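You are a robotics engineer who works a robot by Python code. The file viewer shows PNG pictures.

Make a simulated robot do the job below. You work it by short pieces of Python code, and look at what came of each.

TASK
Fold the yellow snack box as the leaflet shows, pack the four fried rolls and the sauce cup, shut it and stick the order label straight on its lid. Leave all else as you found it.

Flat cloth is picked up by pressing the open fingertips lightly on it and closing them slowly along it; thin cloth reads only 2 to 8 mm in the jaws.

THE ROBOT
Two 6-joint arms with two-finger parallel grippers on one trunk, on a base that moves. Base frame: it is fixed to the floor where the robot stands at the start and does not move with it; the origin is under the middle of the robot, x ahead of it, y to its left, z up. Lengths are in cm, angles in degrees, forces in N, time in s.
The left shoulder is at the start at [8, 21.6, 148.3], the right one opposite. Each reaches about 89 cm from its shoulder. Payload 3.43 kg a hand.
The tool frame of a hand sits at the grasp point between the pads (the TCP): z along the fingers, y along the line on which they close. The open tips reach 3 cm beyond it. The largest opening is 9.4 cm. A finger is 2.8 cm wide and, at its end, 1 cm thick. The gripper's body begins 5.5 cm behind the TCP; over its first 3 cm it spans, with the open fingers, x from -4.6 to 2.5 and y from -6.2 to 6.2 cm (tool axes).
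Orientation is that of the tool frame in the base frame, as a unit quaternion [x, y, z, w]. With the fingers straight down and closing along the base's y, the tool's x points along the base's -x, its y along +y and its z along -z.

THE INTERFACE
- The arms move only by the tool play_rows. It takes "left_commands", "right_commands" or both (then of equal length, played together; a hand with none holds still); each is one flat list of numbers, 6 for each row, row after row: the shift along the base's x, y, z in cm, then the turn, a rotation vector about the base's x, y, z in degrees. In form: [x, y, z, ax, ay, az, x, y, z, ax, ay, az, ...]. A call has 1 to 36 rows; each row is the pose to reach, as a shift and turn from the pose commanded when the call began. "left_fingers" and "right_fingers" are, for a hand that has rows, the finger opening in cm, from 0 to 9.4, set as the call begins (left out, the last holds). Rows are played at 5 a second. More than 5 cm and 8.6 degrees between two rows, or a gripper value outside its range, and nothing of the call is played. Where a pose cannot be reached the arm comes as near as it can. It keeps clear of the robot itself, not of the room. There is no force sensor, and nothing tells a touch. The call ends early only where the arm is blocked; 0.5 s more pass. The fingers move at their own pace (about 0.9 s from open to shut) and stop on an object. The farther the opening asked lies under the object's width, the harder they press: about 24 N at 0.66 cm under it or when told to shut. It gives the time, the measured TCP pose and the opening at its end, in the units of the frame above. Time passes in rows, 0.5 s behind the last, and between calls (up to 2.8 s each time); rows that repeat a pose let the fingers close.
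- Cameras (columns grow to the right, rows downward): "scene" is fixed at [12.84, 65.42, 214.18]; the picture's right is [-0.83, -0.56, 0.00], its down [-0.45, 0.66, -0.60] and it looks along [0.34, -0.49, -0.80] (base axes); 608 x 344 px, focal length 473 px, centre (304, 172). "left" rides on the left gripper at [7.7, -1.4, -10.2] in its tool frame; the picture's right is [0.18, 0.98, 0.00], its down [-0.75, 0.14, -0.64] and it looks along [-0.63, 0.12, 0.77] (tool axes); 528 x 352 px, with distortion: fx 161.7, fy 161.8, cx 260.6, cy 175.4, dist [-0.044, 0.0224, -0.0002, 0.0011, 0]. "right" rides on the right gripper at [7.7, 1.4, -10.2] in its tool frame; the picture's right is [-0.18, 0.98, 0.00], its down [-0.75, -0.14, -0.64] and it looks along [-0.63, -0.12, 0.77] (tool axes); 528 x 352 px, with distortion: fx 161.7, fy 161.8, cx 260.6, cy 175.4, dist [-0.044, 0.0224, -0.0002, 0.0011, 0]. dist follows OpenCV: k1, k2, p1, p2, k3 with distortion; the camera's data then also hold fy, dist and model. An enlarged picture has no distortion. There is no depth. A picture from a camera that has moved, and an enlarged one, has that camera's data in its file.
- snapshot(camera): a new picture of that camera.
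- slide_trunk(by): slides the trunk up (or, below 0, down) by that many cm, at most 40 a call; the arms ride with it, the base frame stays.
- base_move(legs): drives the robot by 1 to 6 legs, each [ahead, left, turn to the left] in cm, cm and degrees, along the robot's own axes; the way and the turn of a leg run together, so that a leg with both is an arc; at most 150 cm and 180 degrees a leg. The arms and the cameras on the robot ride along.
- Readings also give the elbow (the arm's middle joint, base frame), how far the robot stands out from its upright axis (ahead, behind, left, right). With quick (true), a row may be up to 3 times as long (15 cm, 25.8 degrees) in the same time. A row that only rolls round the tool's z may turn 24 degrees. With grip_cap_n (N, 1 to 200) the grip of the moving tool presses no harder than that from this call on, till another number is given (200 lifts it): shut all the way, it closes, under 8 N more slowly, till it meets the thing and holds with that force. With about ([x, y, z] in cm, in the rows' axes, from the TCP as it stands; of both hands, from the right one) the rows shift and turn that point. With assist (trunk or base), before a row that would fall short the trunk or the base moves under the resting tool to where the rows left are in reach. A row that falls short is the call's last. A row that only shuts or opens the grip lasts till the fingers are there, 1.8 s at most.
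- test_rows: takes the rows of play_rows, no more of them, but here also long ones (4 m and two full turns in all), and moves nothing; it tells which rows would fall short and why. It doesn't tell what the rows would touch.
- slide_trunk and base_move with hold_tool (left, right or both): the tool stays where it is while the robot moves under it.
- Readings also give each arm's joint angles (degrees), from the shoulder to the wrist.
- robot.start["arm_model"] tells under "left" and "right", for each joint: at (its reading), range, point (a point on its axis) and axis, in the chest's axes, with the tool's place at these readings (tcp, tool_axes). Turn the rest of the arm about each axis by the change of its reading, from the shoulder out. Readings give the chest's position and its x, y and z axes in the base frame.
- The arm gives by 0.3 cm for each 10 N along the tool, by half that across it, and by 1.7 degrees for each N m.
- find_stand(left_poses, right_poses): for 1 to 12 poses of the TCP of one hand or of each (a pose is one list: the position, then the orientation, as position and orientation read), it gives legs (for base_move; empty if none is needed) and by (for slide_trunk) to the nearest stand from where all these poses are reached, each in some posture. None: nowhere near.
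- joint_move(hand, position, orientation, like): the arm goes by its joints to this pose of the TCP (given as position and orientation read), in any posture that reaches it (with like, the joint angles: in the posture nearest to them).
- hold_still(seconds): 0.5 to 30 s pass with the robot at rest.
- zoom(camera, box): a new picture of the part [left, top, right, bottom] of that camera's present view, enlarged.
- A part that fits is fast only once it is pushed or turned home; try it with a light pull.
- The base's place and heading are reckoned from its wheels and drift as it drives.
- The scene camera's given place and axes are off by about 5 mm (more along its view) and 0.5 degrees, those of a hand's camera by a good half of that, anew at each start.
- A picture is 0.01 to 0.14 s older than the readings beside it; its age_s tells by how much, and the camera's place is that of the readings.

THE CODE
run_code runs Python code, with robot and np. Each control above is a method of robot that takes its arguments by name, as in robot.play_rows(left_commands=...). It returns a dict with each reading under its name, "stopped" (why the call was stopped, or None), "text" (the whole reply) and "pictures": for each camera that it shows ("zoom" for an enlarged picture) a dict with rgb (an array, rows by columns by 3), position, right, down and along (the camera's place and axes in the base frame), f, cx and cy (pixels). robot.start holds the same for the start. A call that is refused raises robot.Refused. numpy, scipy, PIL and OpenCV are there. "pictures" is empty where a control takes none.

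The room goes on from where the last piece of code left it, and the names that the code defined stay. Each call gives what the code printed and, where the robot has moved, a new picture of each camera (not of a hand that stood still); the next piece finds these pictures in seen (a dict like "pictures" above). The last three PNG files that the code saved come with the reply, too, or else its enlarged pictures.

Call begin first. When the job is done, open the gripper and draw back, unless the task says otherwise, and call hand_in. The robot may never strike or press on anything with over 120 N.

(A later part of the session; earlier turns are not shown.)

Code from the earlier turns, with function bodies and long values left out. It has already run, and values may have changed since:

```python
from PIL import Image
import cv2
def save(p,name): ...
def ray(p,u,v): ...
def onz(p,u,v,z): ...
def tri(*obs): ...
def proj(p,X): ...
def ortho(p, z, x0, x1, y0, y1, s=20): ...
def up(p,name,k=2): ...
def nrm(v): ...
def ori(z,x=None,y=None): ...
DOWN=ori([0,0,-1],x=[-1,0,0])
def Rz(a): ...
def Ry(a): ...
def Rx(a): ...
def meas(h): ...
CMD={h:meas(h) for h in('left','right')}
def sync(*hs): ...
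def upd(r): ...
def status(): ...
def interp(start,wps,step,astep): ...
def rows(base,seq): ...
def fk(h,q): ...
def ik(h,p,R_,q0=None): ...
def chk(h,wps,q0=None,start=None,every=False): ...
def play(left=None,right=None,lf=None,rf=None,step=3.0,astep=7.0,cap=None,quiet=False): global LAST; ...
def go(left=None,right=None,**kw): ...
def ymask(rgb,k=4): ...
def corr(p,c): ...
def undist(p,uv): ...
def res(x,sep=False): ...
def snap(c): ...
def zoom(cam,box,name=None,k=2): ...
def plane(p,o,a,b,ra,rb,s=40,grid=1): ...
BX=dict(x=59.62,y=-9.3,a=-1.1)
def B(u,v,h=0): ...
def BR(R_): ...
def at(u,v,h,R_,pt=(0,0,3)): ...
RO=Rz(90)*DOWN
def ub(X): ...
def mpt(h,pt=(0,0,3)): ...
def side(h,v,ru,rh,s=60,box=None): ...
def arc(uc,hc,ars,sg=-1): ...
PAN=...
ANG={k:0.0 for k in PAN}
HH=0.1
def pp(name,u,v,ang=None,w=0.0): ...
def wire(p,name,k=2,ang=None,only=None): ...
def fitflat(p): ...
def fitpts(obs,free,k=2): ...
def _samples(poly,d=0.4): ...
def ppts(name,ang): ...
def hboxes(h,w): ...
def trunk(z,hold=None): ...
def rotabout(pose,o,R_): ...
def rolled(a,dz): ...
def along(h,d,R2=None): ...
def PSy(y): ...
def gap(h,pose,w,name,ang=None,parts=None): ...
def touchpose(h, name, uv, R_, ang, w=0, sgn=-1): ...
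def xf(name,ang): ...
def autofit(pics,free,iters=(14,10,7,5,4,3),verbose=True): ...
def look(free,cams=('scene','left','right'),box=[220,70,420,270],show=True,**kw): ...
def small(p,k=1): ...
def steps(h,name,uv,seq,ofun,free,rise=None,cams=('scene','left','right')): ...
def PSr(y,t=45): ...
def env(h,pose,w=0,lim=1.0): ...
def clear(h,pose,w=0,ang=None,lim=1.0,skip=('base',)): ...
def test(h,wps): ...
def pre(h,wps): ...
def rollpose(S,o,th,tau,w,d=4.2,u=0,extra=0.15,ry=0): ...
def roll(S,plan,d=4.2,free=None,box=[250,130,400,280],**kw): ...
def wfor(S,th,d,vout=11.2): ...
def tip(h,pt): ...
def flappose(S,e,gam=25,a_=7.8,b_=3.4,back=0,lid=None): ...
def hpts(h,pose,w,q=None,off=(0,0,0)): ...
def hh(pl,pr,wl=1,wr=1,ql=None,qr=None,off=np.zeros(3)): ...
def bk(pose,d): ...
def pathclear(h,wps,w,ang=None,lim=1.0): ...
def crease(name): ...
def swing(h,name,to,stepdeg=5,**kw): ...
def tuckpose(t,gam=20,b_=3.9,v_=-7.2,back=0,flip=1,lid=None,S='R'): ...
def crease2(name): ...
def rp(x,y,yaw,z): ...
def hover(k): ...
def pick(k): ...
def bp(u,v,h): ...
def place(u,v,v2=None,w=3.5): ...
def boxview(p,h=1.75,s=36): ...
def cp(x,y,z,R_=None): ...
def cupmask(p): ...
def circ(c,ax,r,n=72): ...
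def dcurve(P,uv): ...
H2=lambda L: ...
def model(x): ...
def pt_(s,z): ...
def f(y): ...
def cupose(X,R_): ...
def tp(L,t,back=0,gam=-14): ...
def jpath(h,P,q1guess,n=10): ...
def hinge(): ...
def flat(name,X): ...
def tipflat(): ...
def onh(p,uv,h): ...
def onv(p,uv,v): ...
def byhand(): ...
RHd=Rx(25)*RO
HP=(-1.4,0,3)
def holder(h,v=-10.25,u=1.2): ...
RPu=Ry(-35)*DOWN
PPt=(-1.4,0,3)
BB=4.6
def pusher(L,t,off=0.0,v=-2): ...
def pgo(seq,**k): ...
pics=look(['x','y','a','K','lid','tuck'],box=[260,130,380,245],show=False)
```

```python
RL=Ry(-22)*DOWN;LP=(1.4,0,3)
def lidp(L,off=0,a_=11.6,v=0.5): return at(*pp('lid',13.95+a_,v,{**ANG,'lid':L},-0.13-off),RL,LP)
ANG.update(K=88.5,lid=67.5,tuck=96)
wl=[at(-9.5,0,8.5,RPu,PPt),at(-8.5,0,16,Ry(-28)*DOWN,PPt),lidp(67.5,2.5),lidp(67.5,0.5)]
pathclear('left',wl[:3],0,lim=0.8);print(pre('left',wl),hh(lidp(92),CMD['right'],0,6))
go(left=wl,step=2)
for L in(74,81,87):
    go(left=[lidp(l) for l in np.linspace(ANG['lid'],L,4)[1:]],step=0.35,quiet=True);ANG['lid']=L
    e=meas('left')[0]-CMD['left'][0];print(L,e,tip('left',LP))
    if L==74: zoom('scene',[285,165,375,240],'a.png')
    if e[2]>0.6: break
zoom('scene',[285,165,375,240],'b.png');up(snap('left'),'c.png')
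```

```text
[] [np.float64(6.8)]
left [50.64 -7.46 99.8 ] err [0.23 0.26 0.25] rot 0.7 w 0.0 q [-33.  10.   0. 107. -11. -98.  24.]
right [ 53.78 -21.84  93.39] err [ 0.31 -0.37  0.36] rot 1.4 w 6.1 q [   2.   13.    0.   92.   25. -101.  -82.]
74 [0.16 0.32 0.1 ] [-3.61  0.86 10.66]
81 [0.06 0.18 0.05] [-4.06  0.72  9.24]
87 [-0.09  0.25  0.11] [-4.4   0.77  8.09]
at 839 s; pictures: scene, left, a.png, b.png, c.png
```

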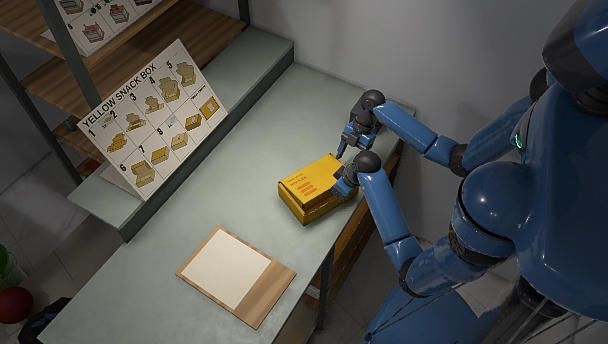

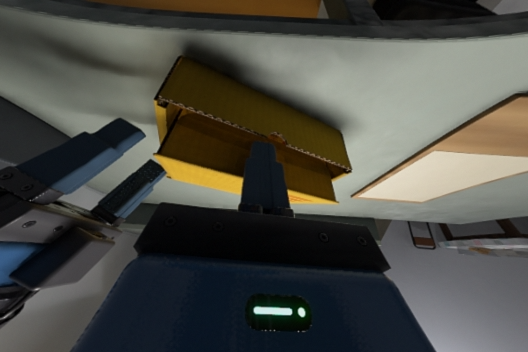

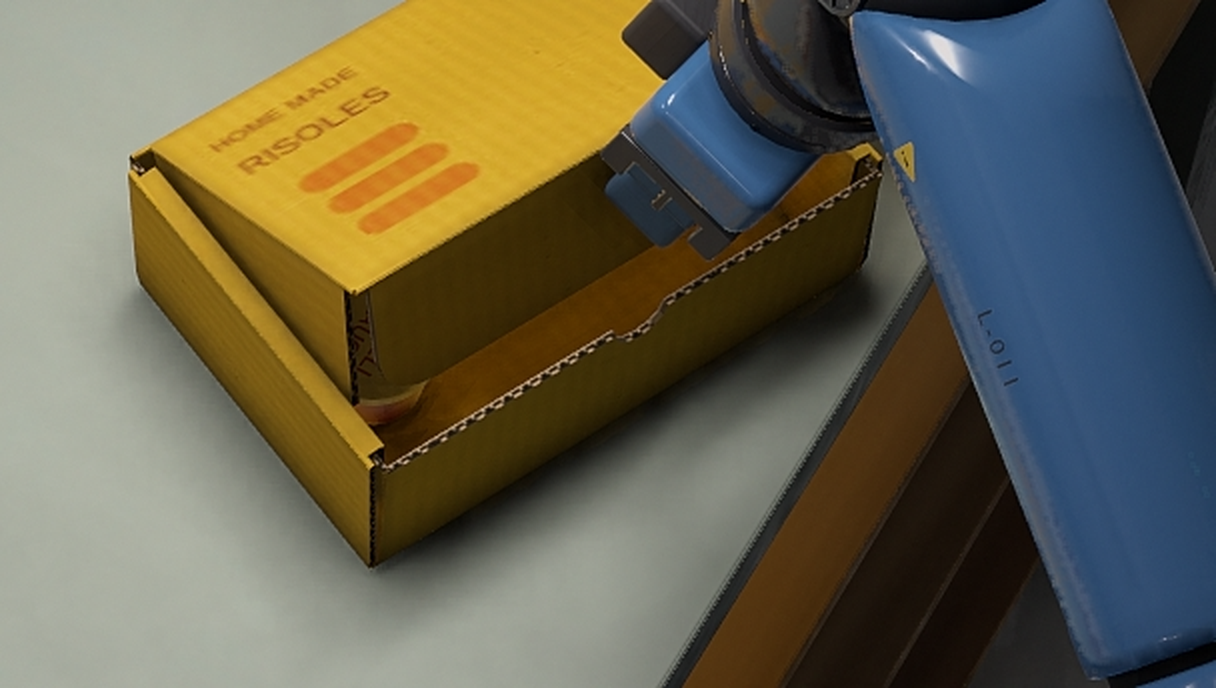

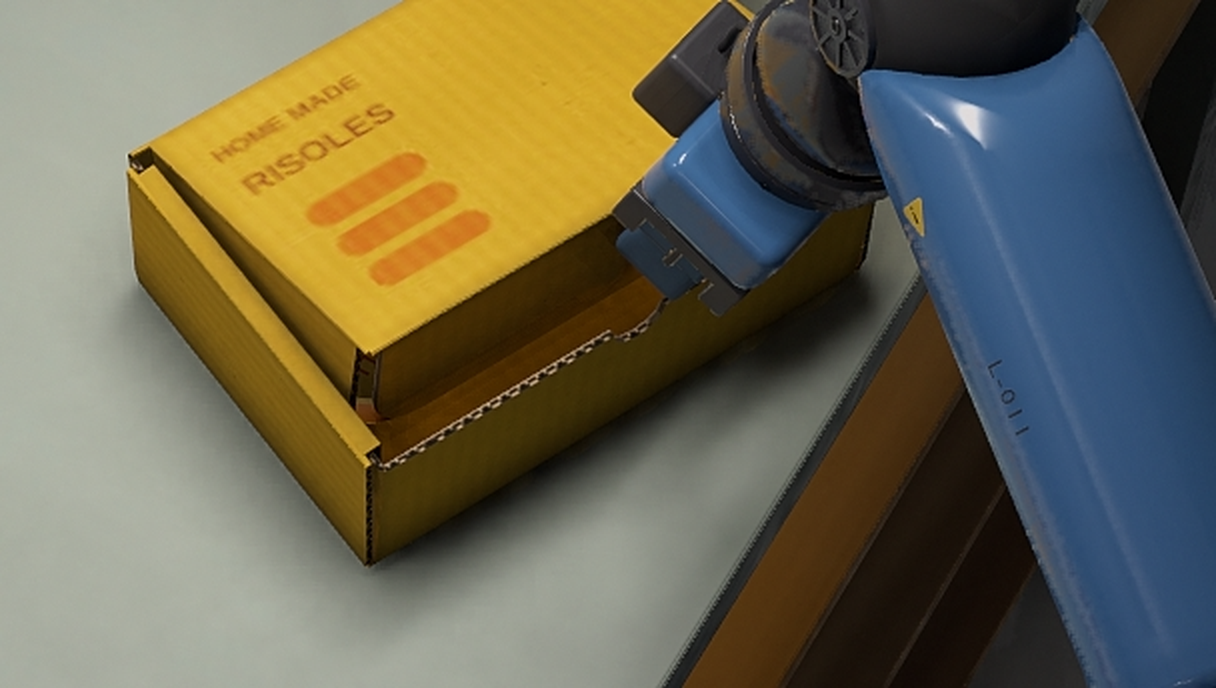

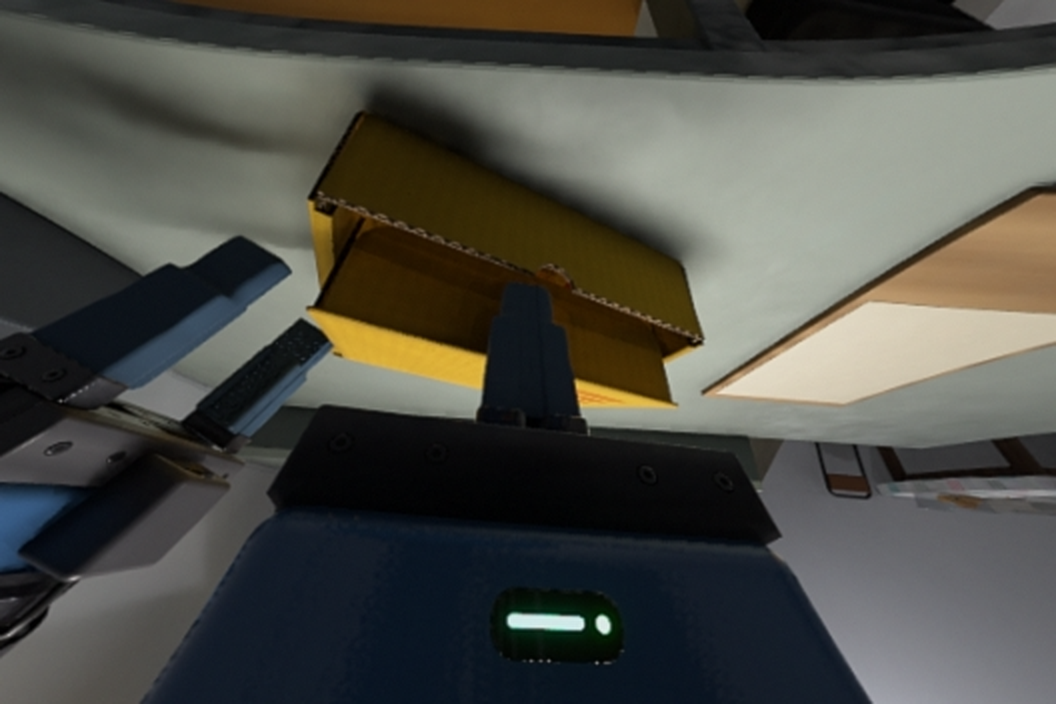

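```python
print(BX,ANG)
status()
for c in ['scene','left','right']:
    p=snap(c); up(p,c+'_now.png')
```

```text
{'x': 53.243006833058274, 'y': -8.477942789805944, 'a': -5.202407714167404} {'base': 0.0, 'F': 86.5, 'K': 88.5, 'lid': 87, 'tuck': 96, 'fL': 90, 'kL': 90, 'oL': 90.13007376916593, 'sL': 90, 'iL': 90, 'eL': 89.2843539196714, 'fR': 82.05949359170349, 'kR': 85.27421831857518, 'oR': 88, 'sR': 90, 'iR': 90, 'eR': 90.36687599690272}
left [49.11 -7.36 95.4 ] err [-0.09  0.25  0.11] rot 0.5 w 0.0 q [-34.   6.   0. 104. -11. -91.  27.]
right [ 53.79 -21.85  93.39] err [ 0.32 -0.38  0.36] rot 1.3 w 6.07 q [   2.   13.    0.   92.   25. -101.  -82.]
at 839 s; pictures: scene_now.png, left_now.png, right_now.png
```

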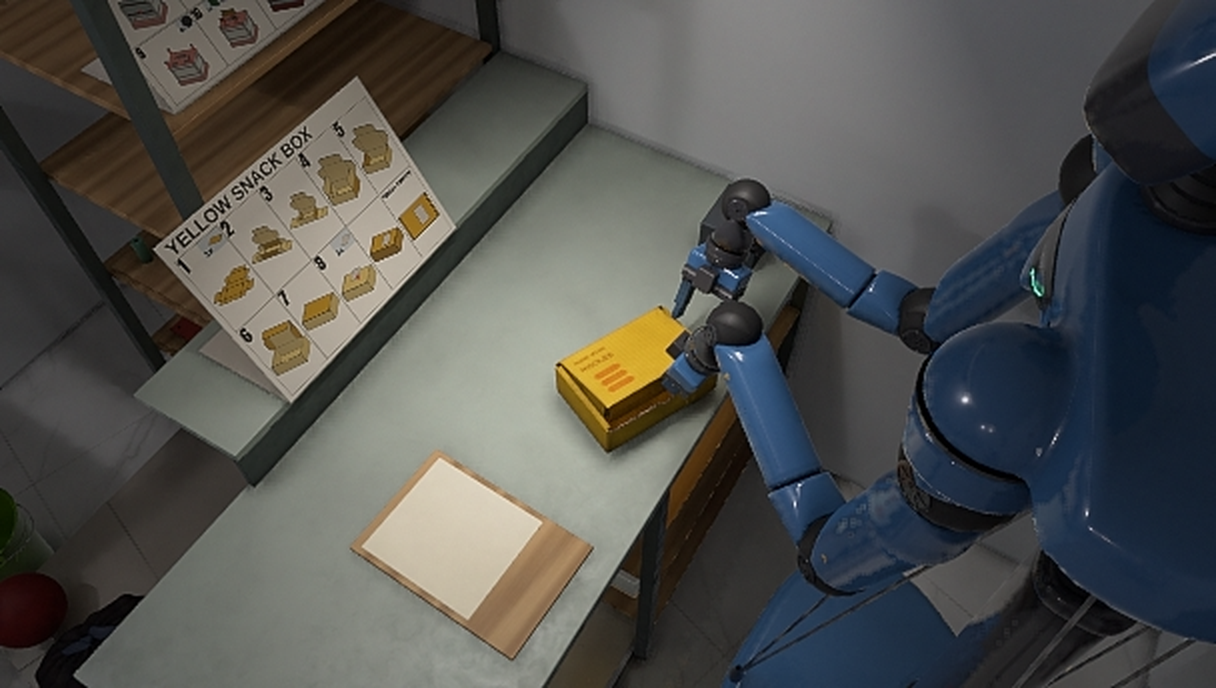

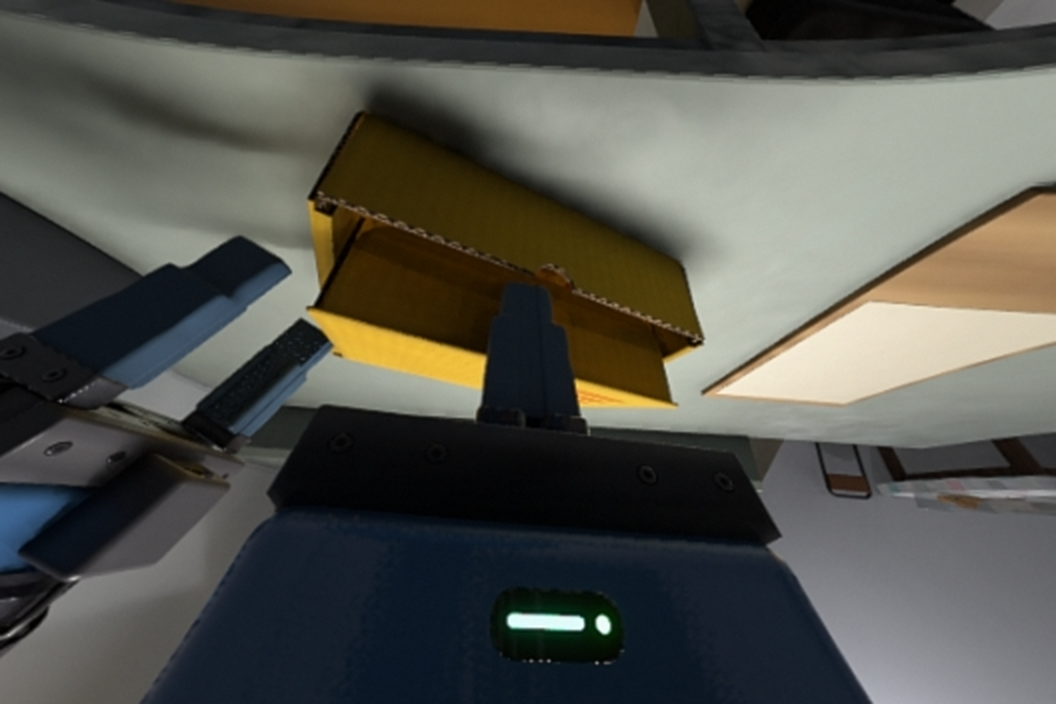

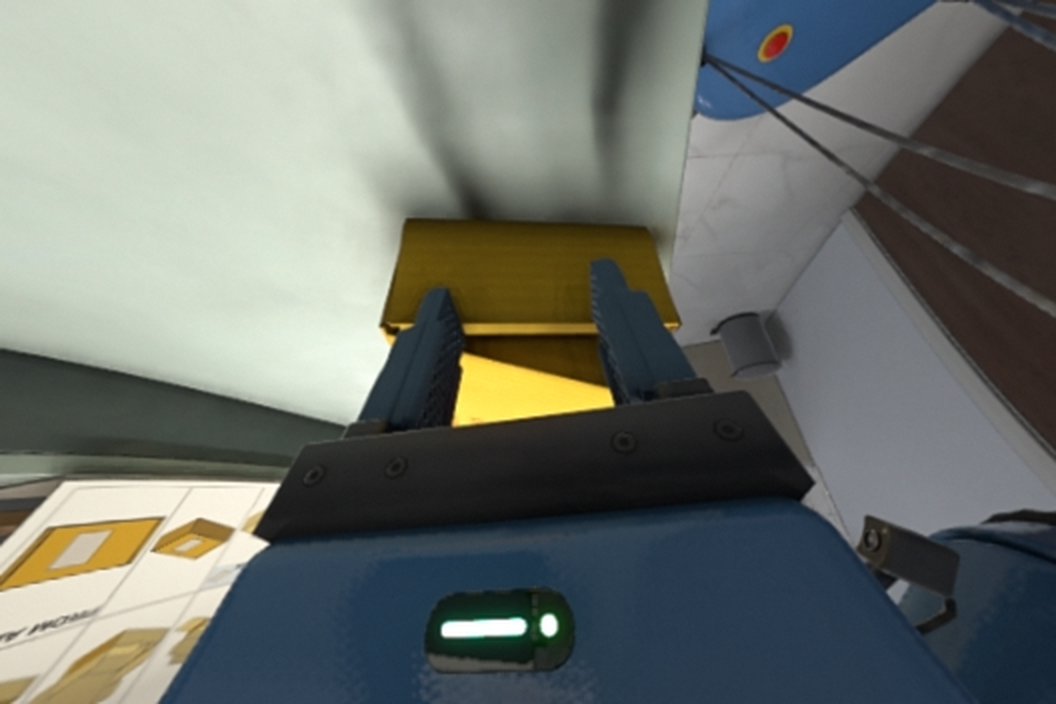

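```python
for n in ['base','F','K','lid','tuck','eR','eL']: print(n,PAN[n])
print(HH)
pl=snap('left');pr=snap('right');ps=snap('scene')
BX.update(x=55.5,y=-8.5,a=-20);ANG.update(lid=75,tuck=110,K=88,F=87)
fitpts([(pl,'base',(-7.1,-10.75),(360,112)),(pl,'base',(-7.1,10.75),(683,262)),(ps,'base',(-7.1,10.75),(607,451)),(pr,'base',(7.1,-10.75),(405,220)),(pr,'base',(-7.1,-10.75),(648,228)),(pl,'lid',(27.85,-9.65),(306,310)),(pl,'lid',(27.85,9.65),(678,405))],['x','y','a','lid'])
pics=look(['x','y','a','lid','K','F','tuck'],box=[260,130,380,245],iters=(6,5,4,3))
```

```text
base (None, None, None, [(-7.1, 10.75), (7.1, 10.75), (7.1, -10.75), (-7.1, -10.75)])
F ('base', (-7.1, 0), (0, 1), [(-7.1, 10.5), (-13.85, 10.5), (-13.85, -10.5), (-7.1, -10.5)])
K ('base', (7.1, 0), (0, -1), [(7.1, 10.5), (13.95, 10.5), (13.95, -10.5), (7.1, -10.5)])
lid ('K', (13.95, 0), (0, -1), [(13.95, 9.65), (27.85, 9.65), (27.85, -9.65), (13.95, -9.65)])
tuck ('lid', (27.85, 0), (0, -1), [(27.85, 9.25), (32.4, 9.25), (33.5, 8.7), (34, 7.5), (34, -7.5), (33.5, -8.7), (32.4, -9.25), (27.85, -9.25)])
eR ('lid', (0, -9.65), (-1, 0), [(14.15, -9.65), (14.6, -11.4), (16, -13), (20.1, -15.55), (25.1, -15.55), (27.1, -9.65)])
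eL ('lid', (0, 9.65), (1, 0), [(14.15, 9.65), (14.6, 11.4), (16, 13), (20.1, 15.55), (25.1, 15.55), (27.1, 9.65)])
0.1
{'x': 57.16, 'y': -8.63, 'a': -21.46, 'lid': 74.87} res [ 1.  0. -4.  2.  2.  2.  2.  0. -4. -0. -2. -2.  4.  3.]
{'x': 57.24, 'y': -8.46, 'a': -21.55, 'lid': 81.78, 'K': 82.89, 'F': 88.59, 'tuck': 99.38} med 0.49 [336, 243, 101]
at 839 s; pictures: a.png, b.png, c.png
```

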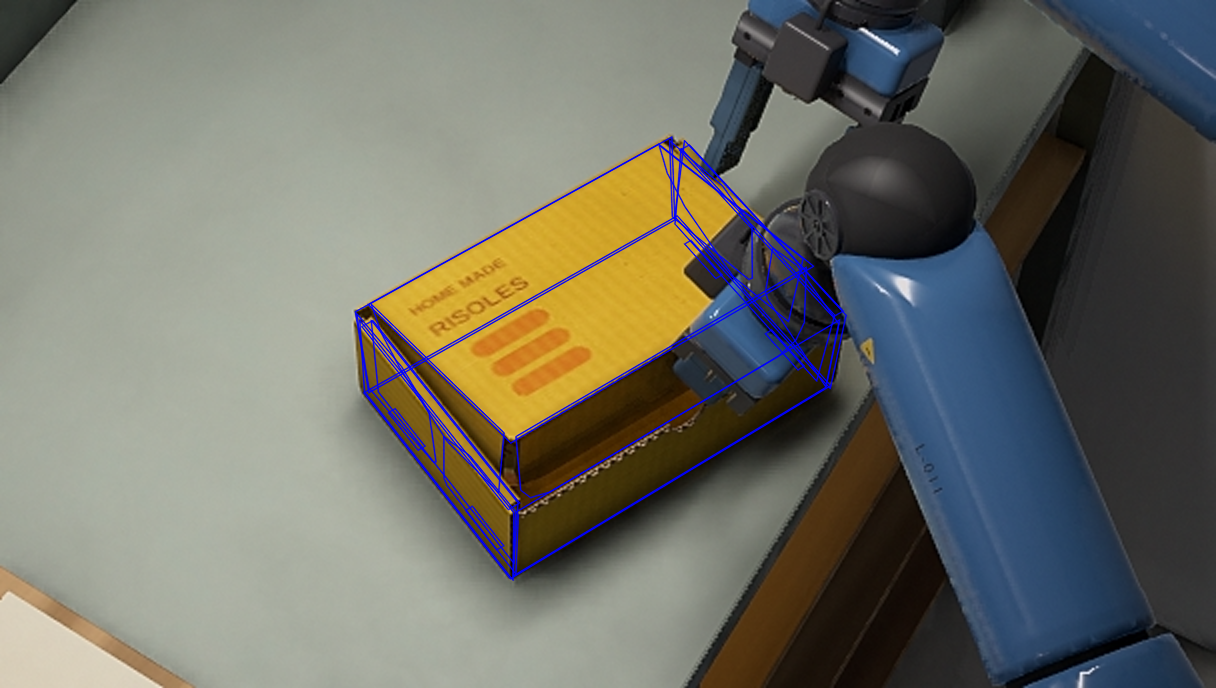

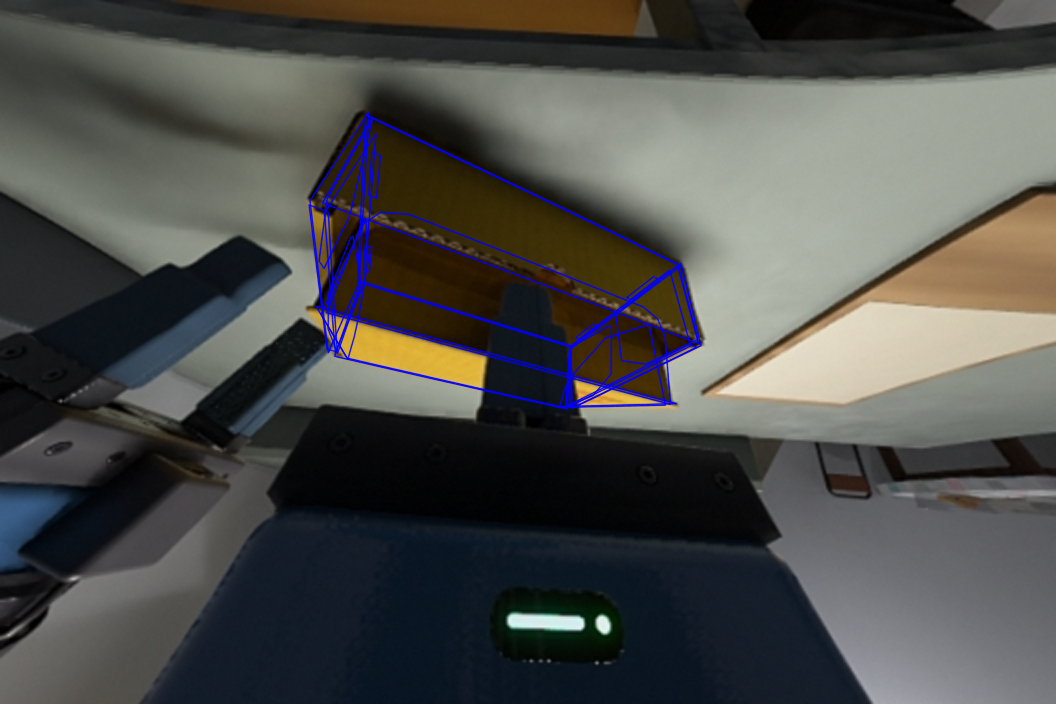

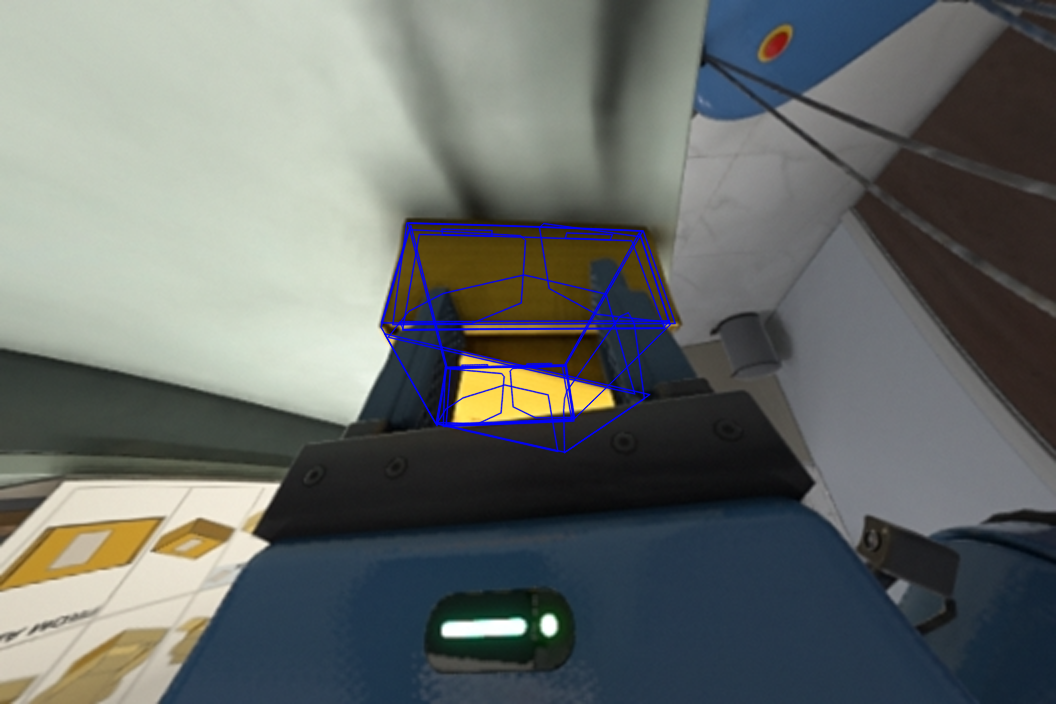

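```python
print('left corner',tip('left',(1.4,0,3)),tip('left',(-1.4,0,3)))
for pt in [(1.4,3.5,3),(-1.4,3.5,3),(1.4,-3.5,3),(-1.4,-3.5,3)]: print('right',pt,tip('right',pt))
for a in (0,2,4,6.1): print('tuck',a,pp('tuck',27.85+a,0))
def bright(p,name,g=0.6,k=2):
    a=np.asarray(p['rgb']).astype(float)/255
    Image.fromarray((cv2.resize(a**g,None,fx=k,fy=k,interpolation=cv2.INTER_CUBIC).clip(0,1)*255).astype(np.uint8)).save(name)
bright(zoom('left',[140,70,300,200]),'a.png')
bright(zoom('left',[240,100,380,220]),'b.png')
bright(zoom('scene',[290,180,360,230]),'c.png')
```

```text
left corner [-8.14 -1.99  8.09] [-5.65 -1.26  9.14]
right (1.4, 3.5, 3) [ -1.58 -14.68   6.01]
right (-1.4, 3.5, 3) [ -2.3  -12.24   7.18]
right (1.4, -3.5, 3) [  5.15 -12.74   6.15]
right (-1.4, -3.5, 3) [  4.42 -10.31   7.33]
tuck 0 [-5.46  0.   10.57]
tuck 2 [-5.67  0.    8.58]
tuck 4 [-5.87  0.    6.59]
tuck 6.1 [-6.09  0.    4.5 ]
at 839 s; pictures: a.png, b.png, c.png
```

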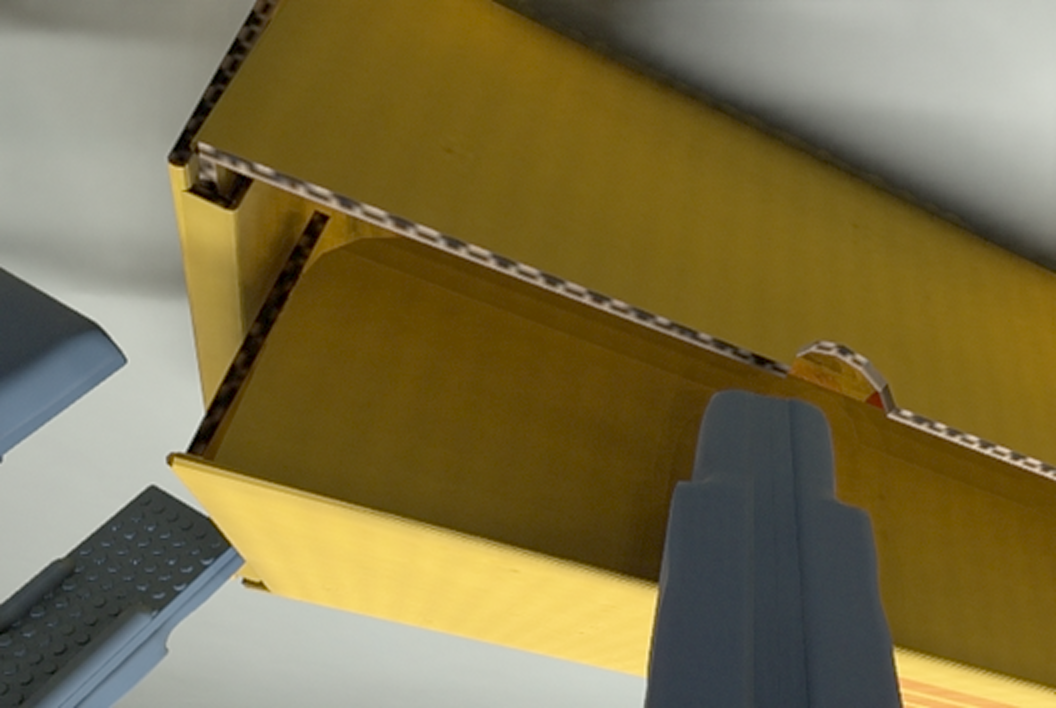

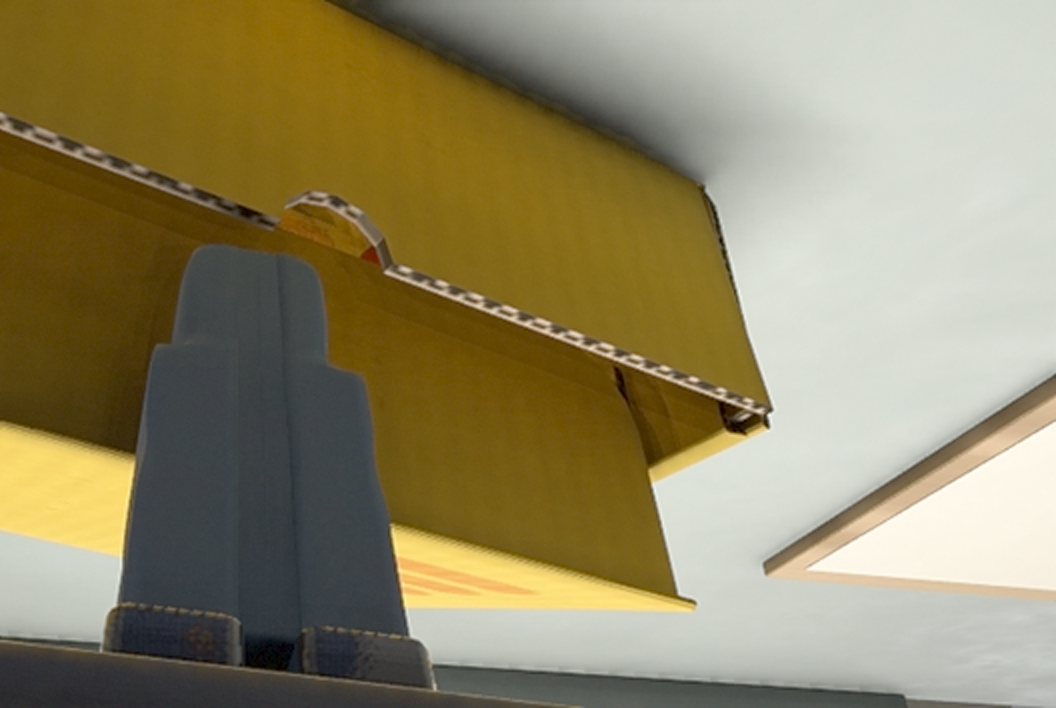

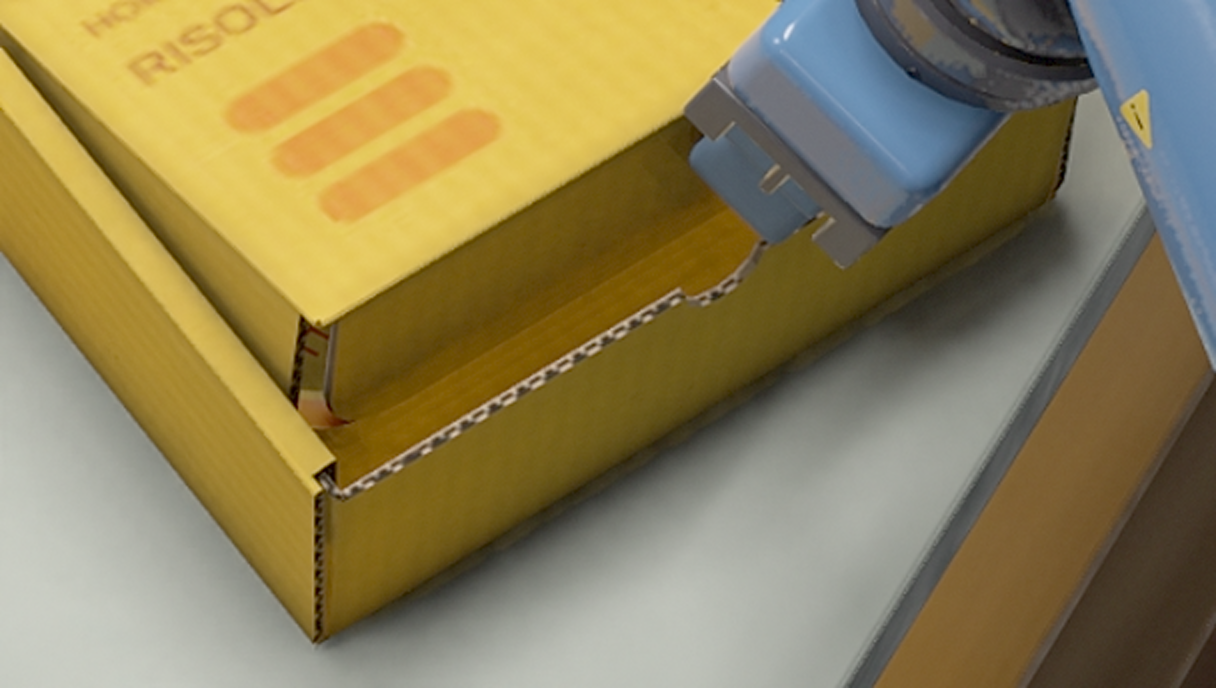

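```python
p0,R0=CMD['left']
d=Rz(BX['a']).apply([-1,0,0.15])
go(left=[(p0+d*1.0,R0),(p0+d*2.5,R0)],step=0.4)
pics=look(['x','y','a','lid','K','F','tuck'],box=[260,130,380,245],iters=(8,6,5,4,3),show=False)
bright(zoom('left',[140,70,380,230]),'a.png')
bright(zoom('scene',[270,150,370,235]),'c.png')
wire(pics[1],'b.png')
```

```text
left [46.94 -6.63 95.87] err [0.06 0.06 0.2 ] rot 0.4 w 0.0 q [-35.   3.   0. 109. -11. -93.  27.]
right [ 53.78 -21.82  93.38] err [ 0.31 -0.35  0.35] rot 1.0 w 6.04 q [   2.   13.    0.   92.   25. -101.  -82.]
{'x': 57.29, 'y': -8.4, 'a': -21.41, 'lid': 84.63, 'K': 83.11, 'F': 88.43, 'tuck': 99.6} med 0.57 [243, 168, 85]
at 841 s; pictures: scene, left, a.png, c.png, b.png
```

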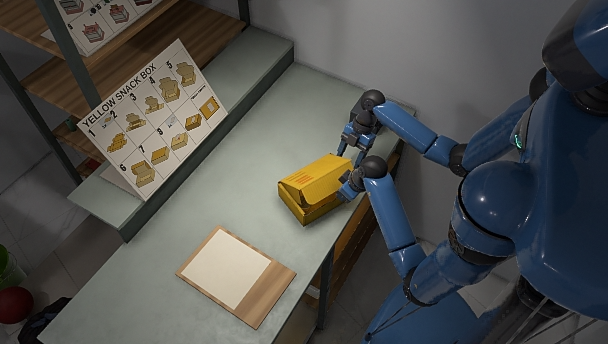

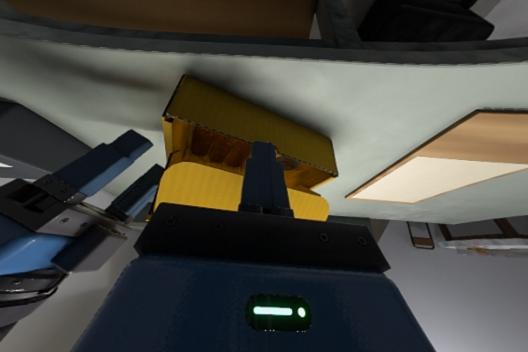

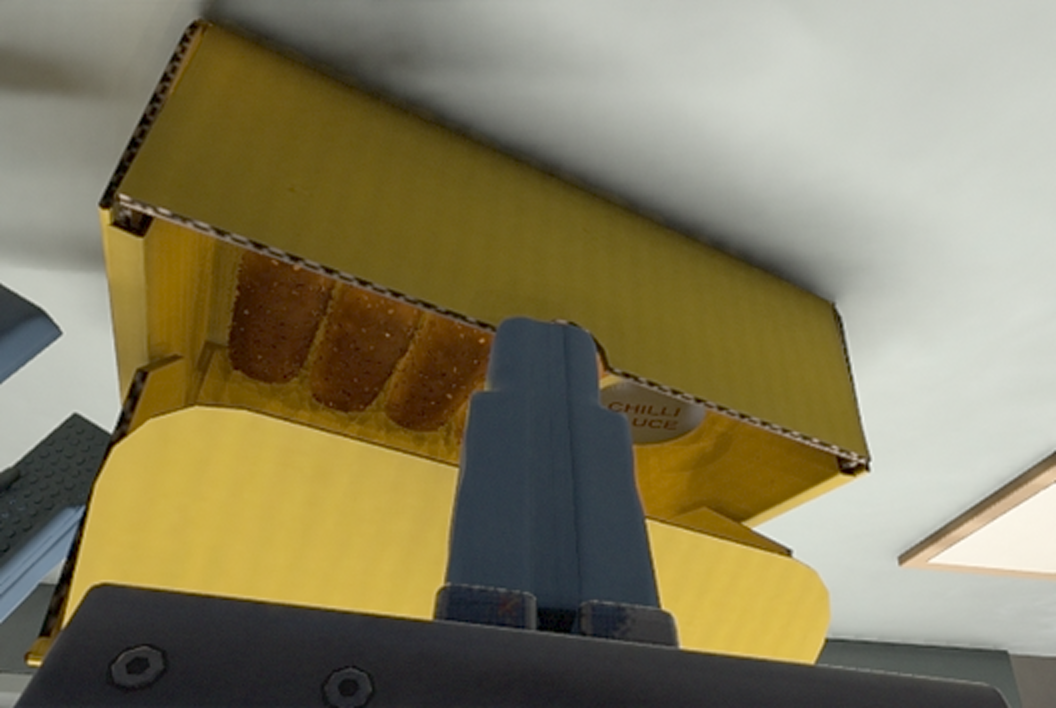

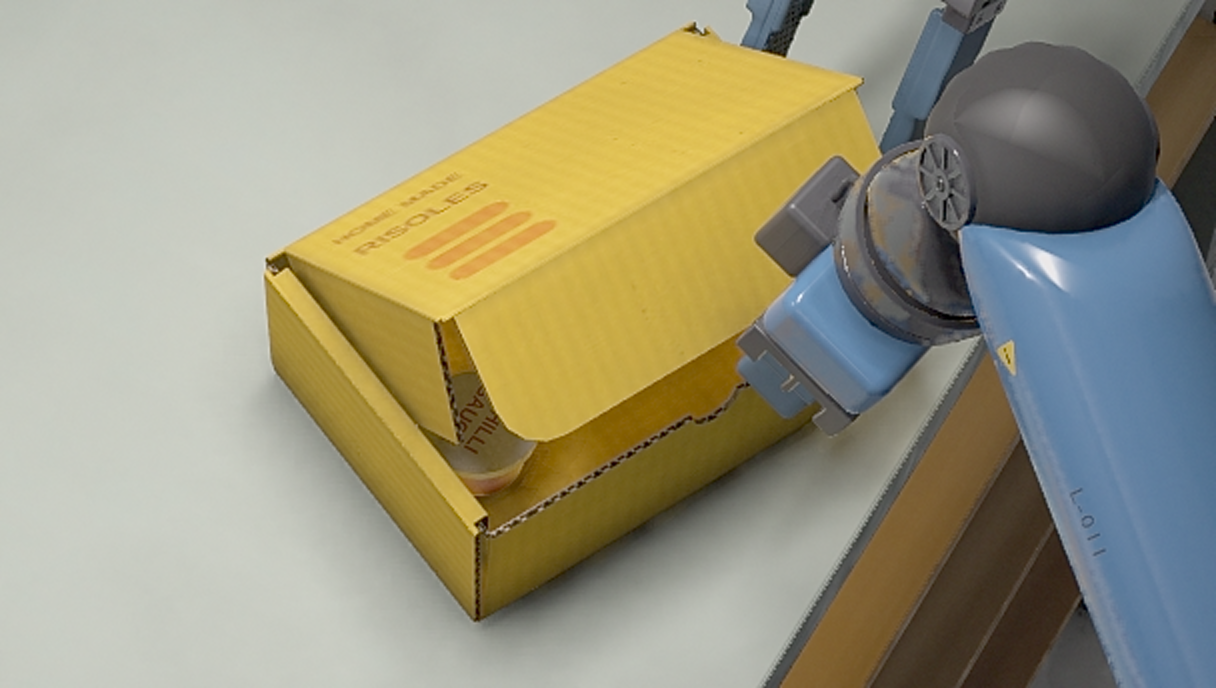

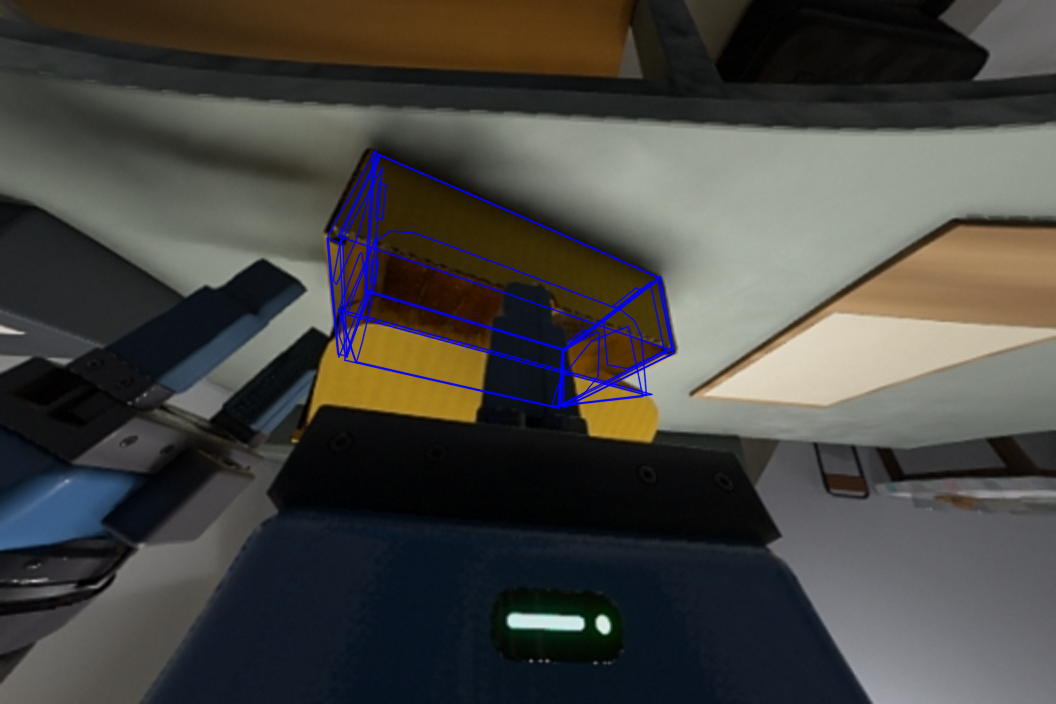

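```python
ps=zoom('scene',[270,150,370,235])
ANG.update(lid=60,tuck=75,K=84)
fitpts([(ps,'lid',(27.85,9.65),(440,320)),(ps,'lid',(27.85,-9.65),(863,80)),(ps,'tuck',(34,7.5),(545,442)),(ps,'lid',(13.95,9.65),(287,252))],['lid','tuck','K'])
pics=look(['x','y','a','lid','K','F','tuck'],box=[260,130,380,245],iters=(6,5,4,3))
print('left corner',tip('left',(1.4,0,3)),tip('left',(-1.4,0,3)),tip('left',(-1.4,0,0)))
for a in (0,2,4,6.1): print('tuck',a,pp('tuck',27.85+a,0))
print(RPu.as_quat(),RHd.as_quat(),HP,BB)
```

```text
{'lid': 56.58, 'tuck': 88.13, 'K': 85.24} res [ 1.  3. -4.  3.  2. -5. -2.  3.]
{'x': 57.28, 'y': -8.43, 'a': -21.4, 'lid': 59.68, 'K': 83.25, 'F': 88.37, 'tuck': 82.76} med 0.51 [353, 221, 92]
left corner [-10.44  -2.12   8.56] [-7.95 -1.41  9.62] [-9.04 -1.74 12.4 ]
tuck 0 [-3.19  0.   15.28]
tuck 2 [-4.58  0.   13.85]
tuck 4 [-5.98  0.   12.42]
tuck 6.1 [-7.45  0.   10.92]
[0.   0.95 0.   0.3 ] [-0.69  0.69  0.15  0.15] (-1.4, 0, 3) 4.6
at 841 s; pictures: a.png, b.png, c.png
```

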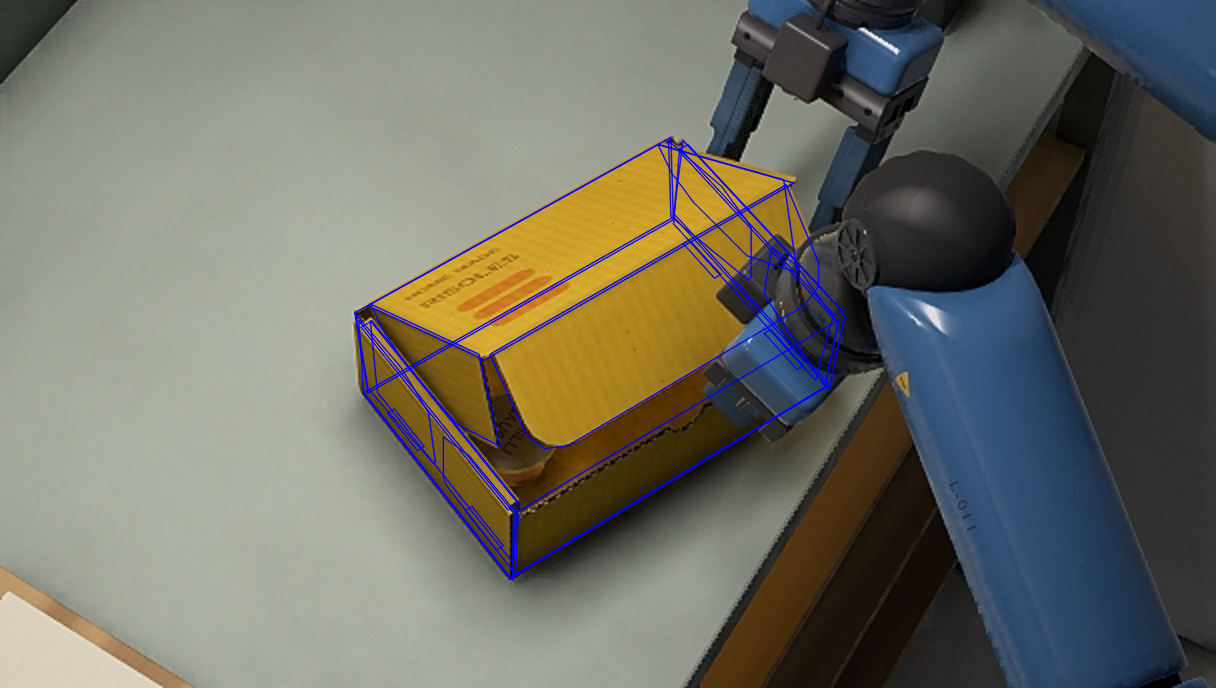

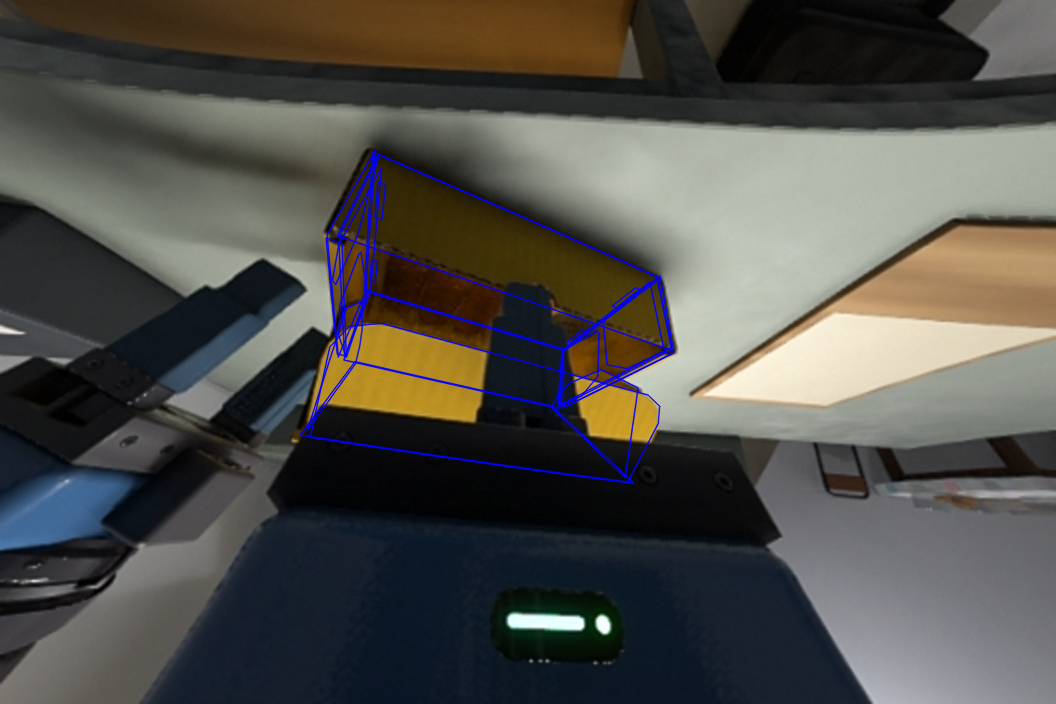

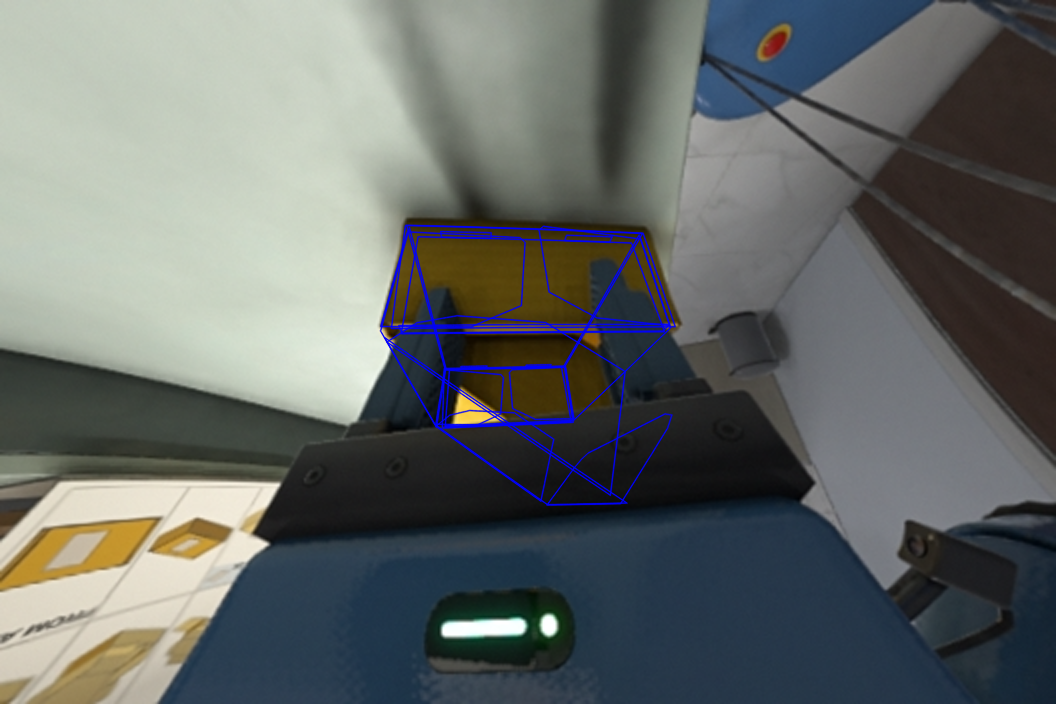

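```python
RPr=Rx(25)*RO;RP_=(1.4,0.9,3)
def rlid(th,off=0,a_=10.5,v=-4.5):
    return at(*pp('lid',13.95+a_,v,{**ANG,'lid':180-ANG['K']-th},-0.13-off),RPr,RP_)
def lpush(u,h,v=2.5): return at(u,v,h,RPu,PPt)
for th in (45,37,27,15,0):
    print(th,ub(rlid(th)[0]),hh(lpush(-6.2,8.3),rlid(th),0,0),pre('right',[rlid(th)])[:1])
print(pre('left',[lpush(-9,9),lpush(-6.2,8.3)]))
```

```text
45 [ 1.47 -4.5  17.73] [np.float64(8.8)] []
37 [ 0.5  -4.5  16.64] [np.float64(7.7)] []
27 [-0.49 -4.5  15.1 ] [np.float64(6.4)] []
15 [-1.3  -4.5  13.06] [np.float64(4.8)] []
0 [-1.7  -4.5  10.34] [np.float64(3.3)] []
[]
at 841 s; pictures: none, as the robot has not moved
```

```python
p0,R0=CMD['right']
w1=(p0+Rz(BX['a']).apply([0,-1.5,2.5]),R0)
go(right=[(p0+[0,0,1.0],R0),w1],step=1.0,quiet=True)
w2=at(0,-14,18,RPr,RP_);w3=rlid(37,3.0)
pathclear('right',[w2,w3],0)
go(right=[w2,w3,rlid(37,1.0)],rf=0,left=[lpush(-9.5,9.5)],step=2)
pics=look(['x','y','a','lid','K','F','tuck'],box=[260,130,380,245],iters=(6,5,4,3))
```

```text
left [46.73 -1.61 95.21] err [ 0.05 -0.02  0.06] rot 0.2 w 0.0 q [-25. -10.   0. 117.  -2. -73.   3.]
right [ 56.68 -13.12 101.45] err [ 0.02 -0.1   0.02] rot 0.3 w 0.01 q [ -10.   18.    0.   99.   22. -103.  -52.]
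{'x': 57.22, 'y': -8.38, 'a': -22.06, 'lid': 57.81, 'K': 84.6, 'F': 87.55, 'tuck': 83.31} med 0.52 [376, 228, 207]
at 845 s; pictures: scene, right, left, a.png, b.png, c.png
```

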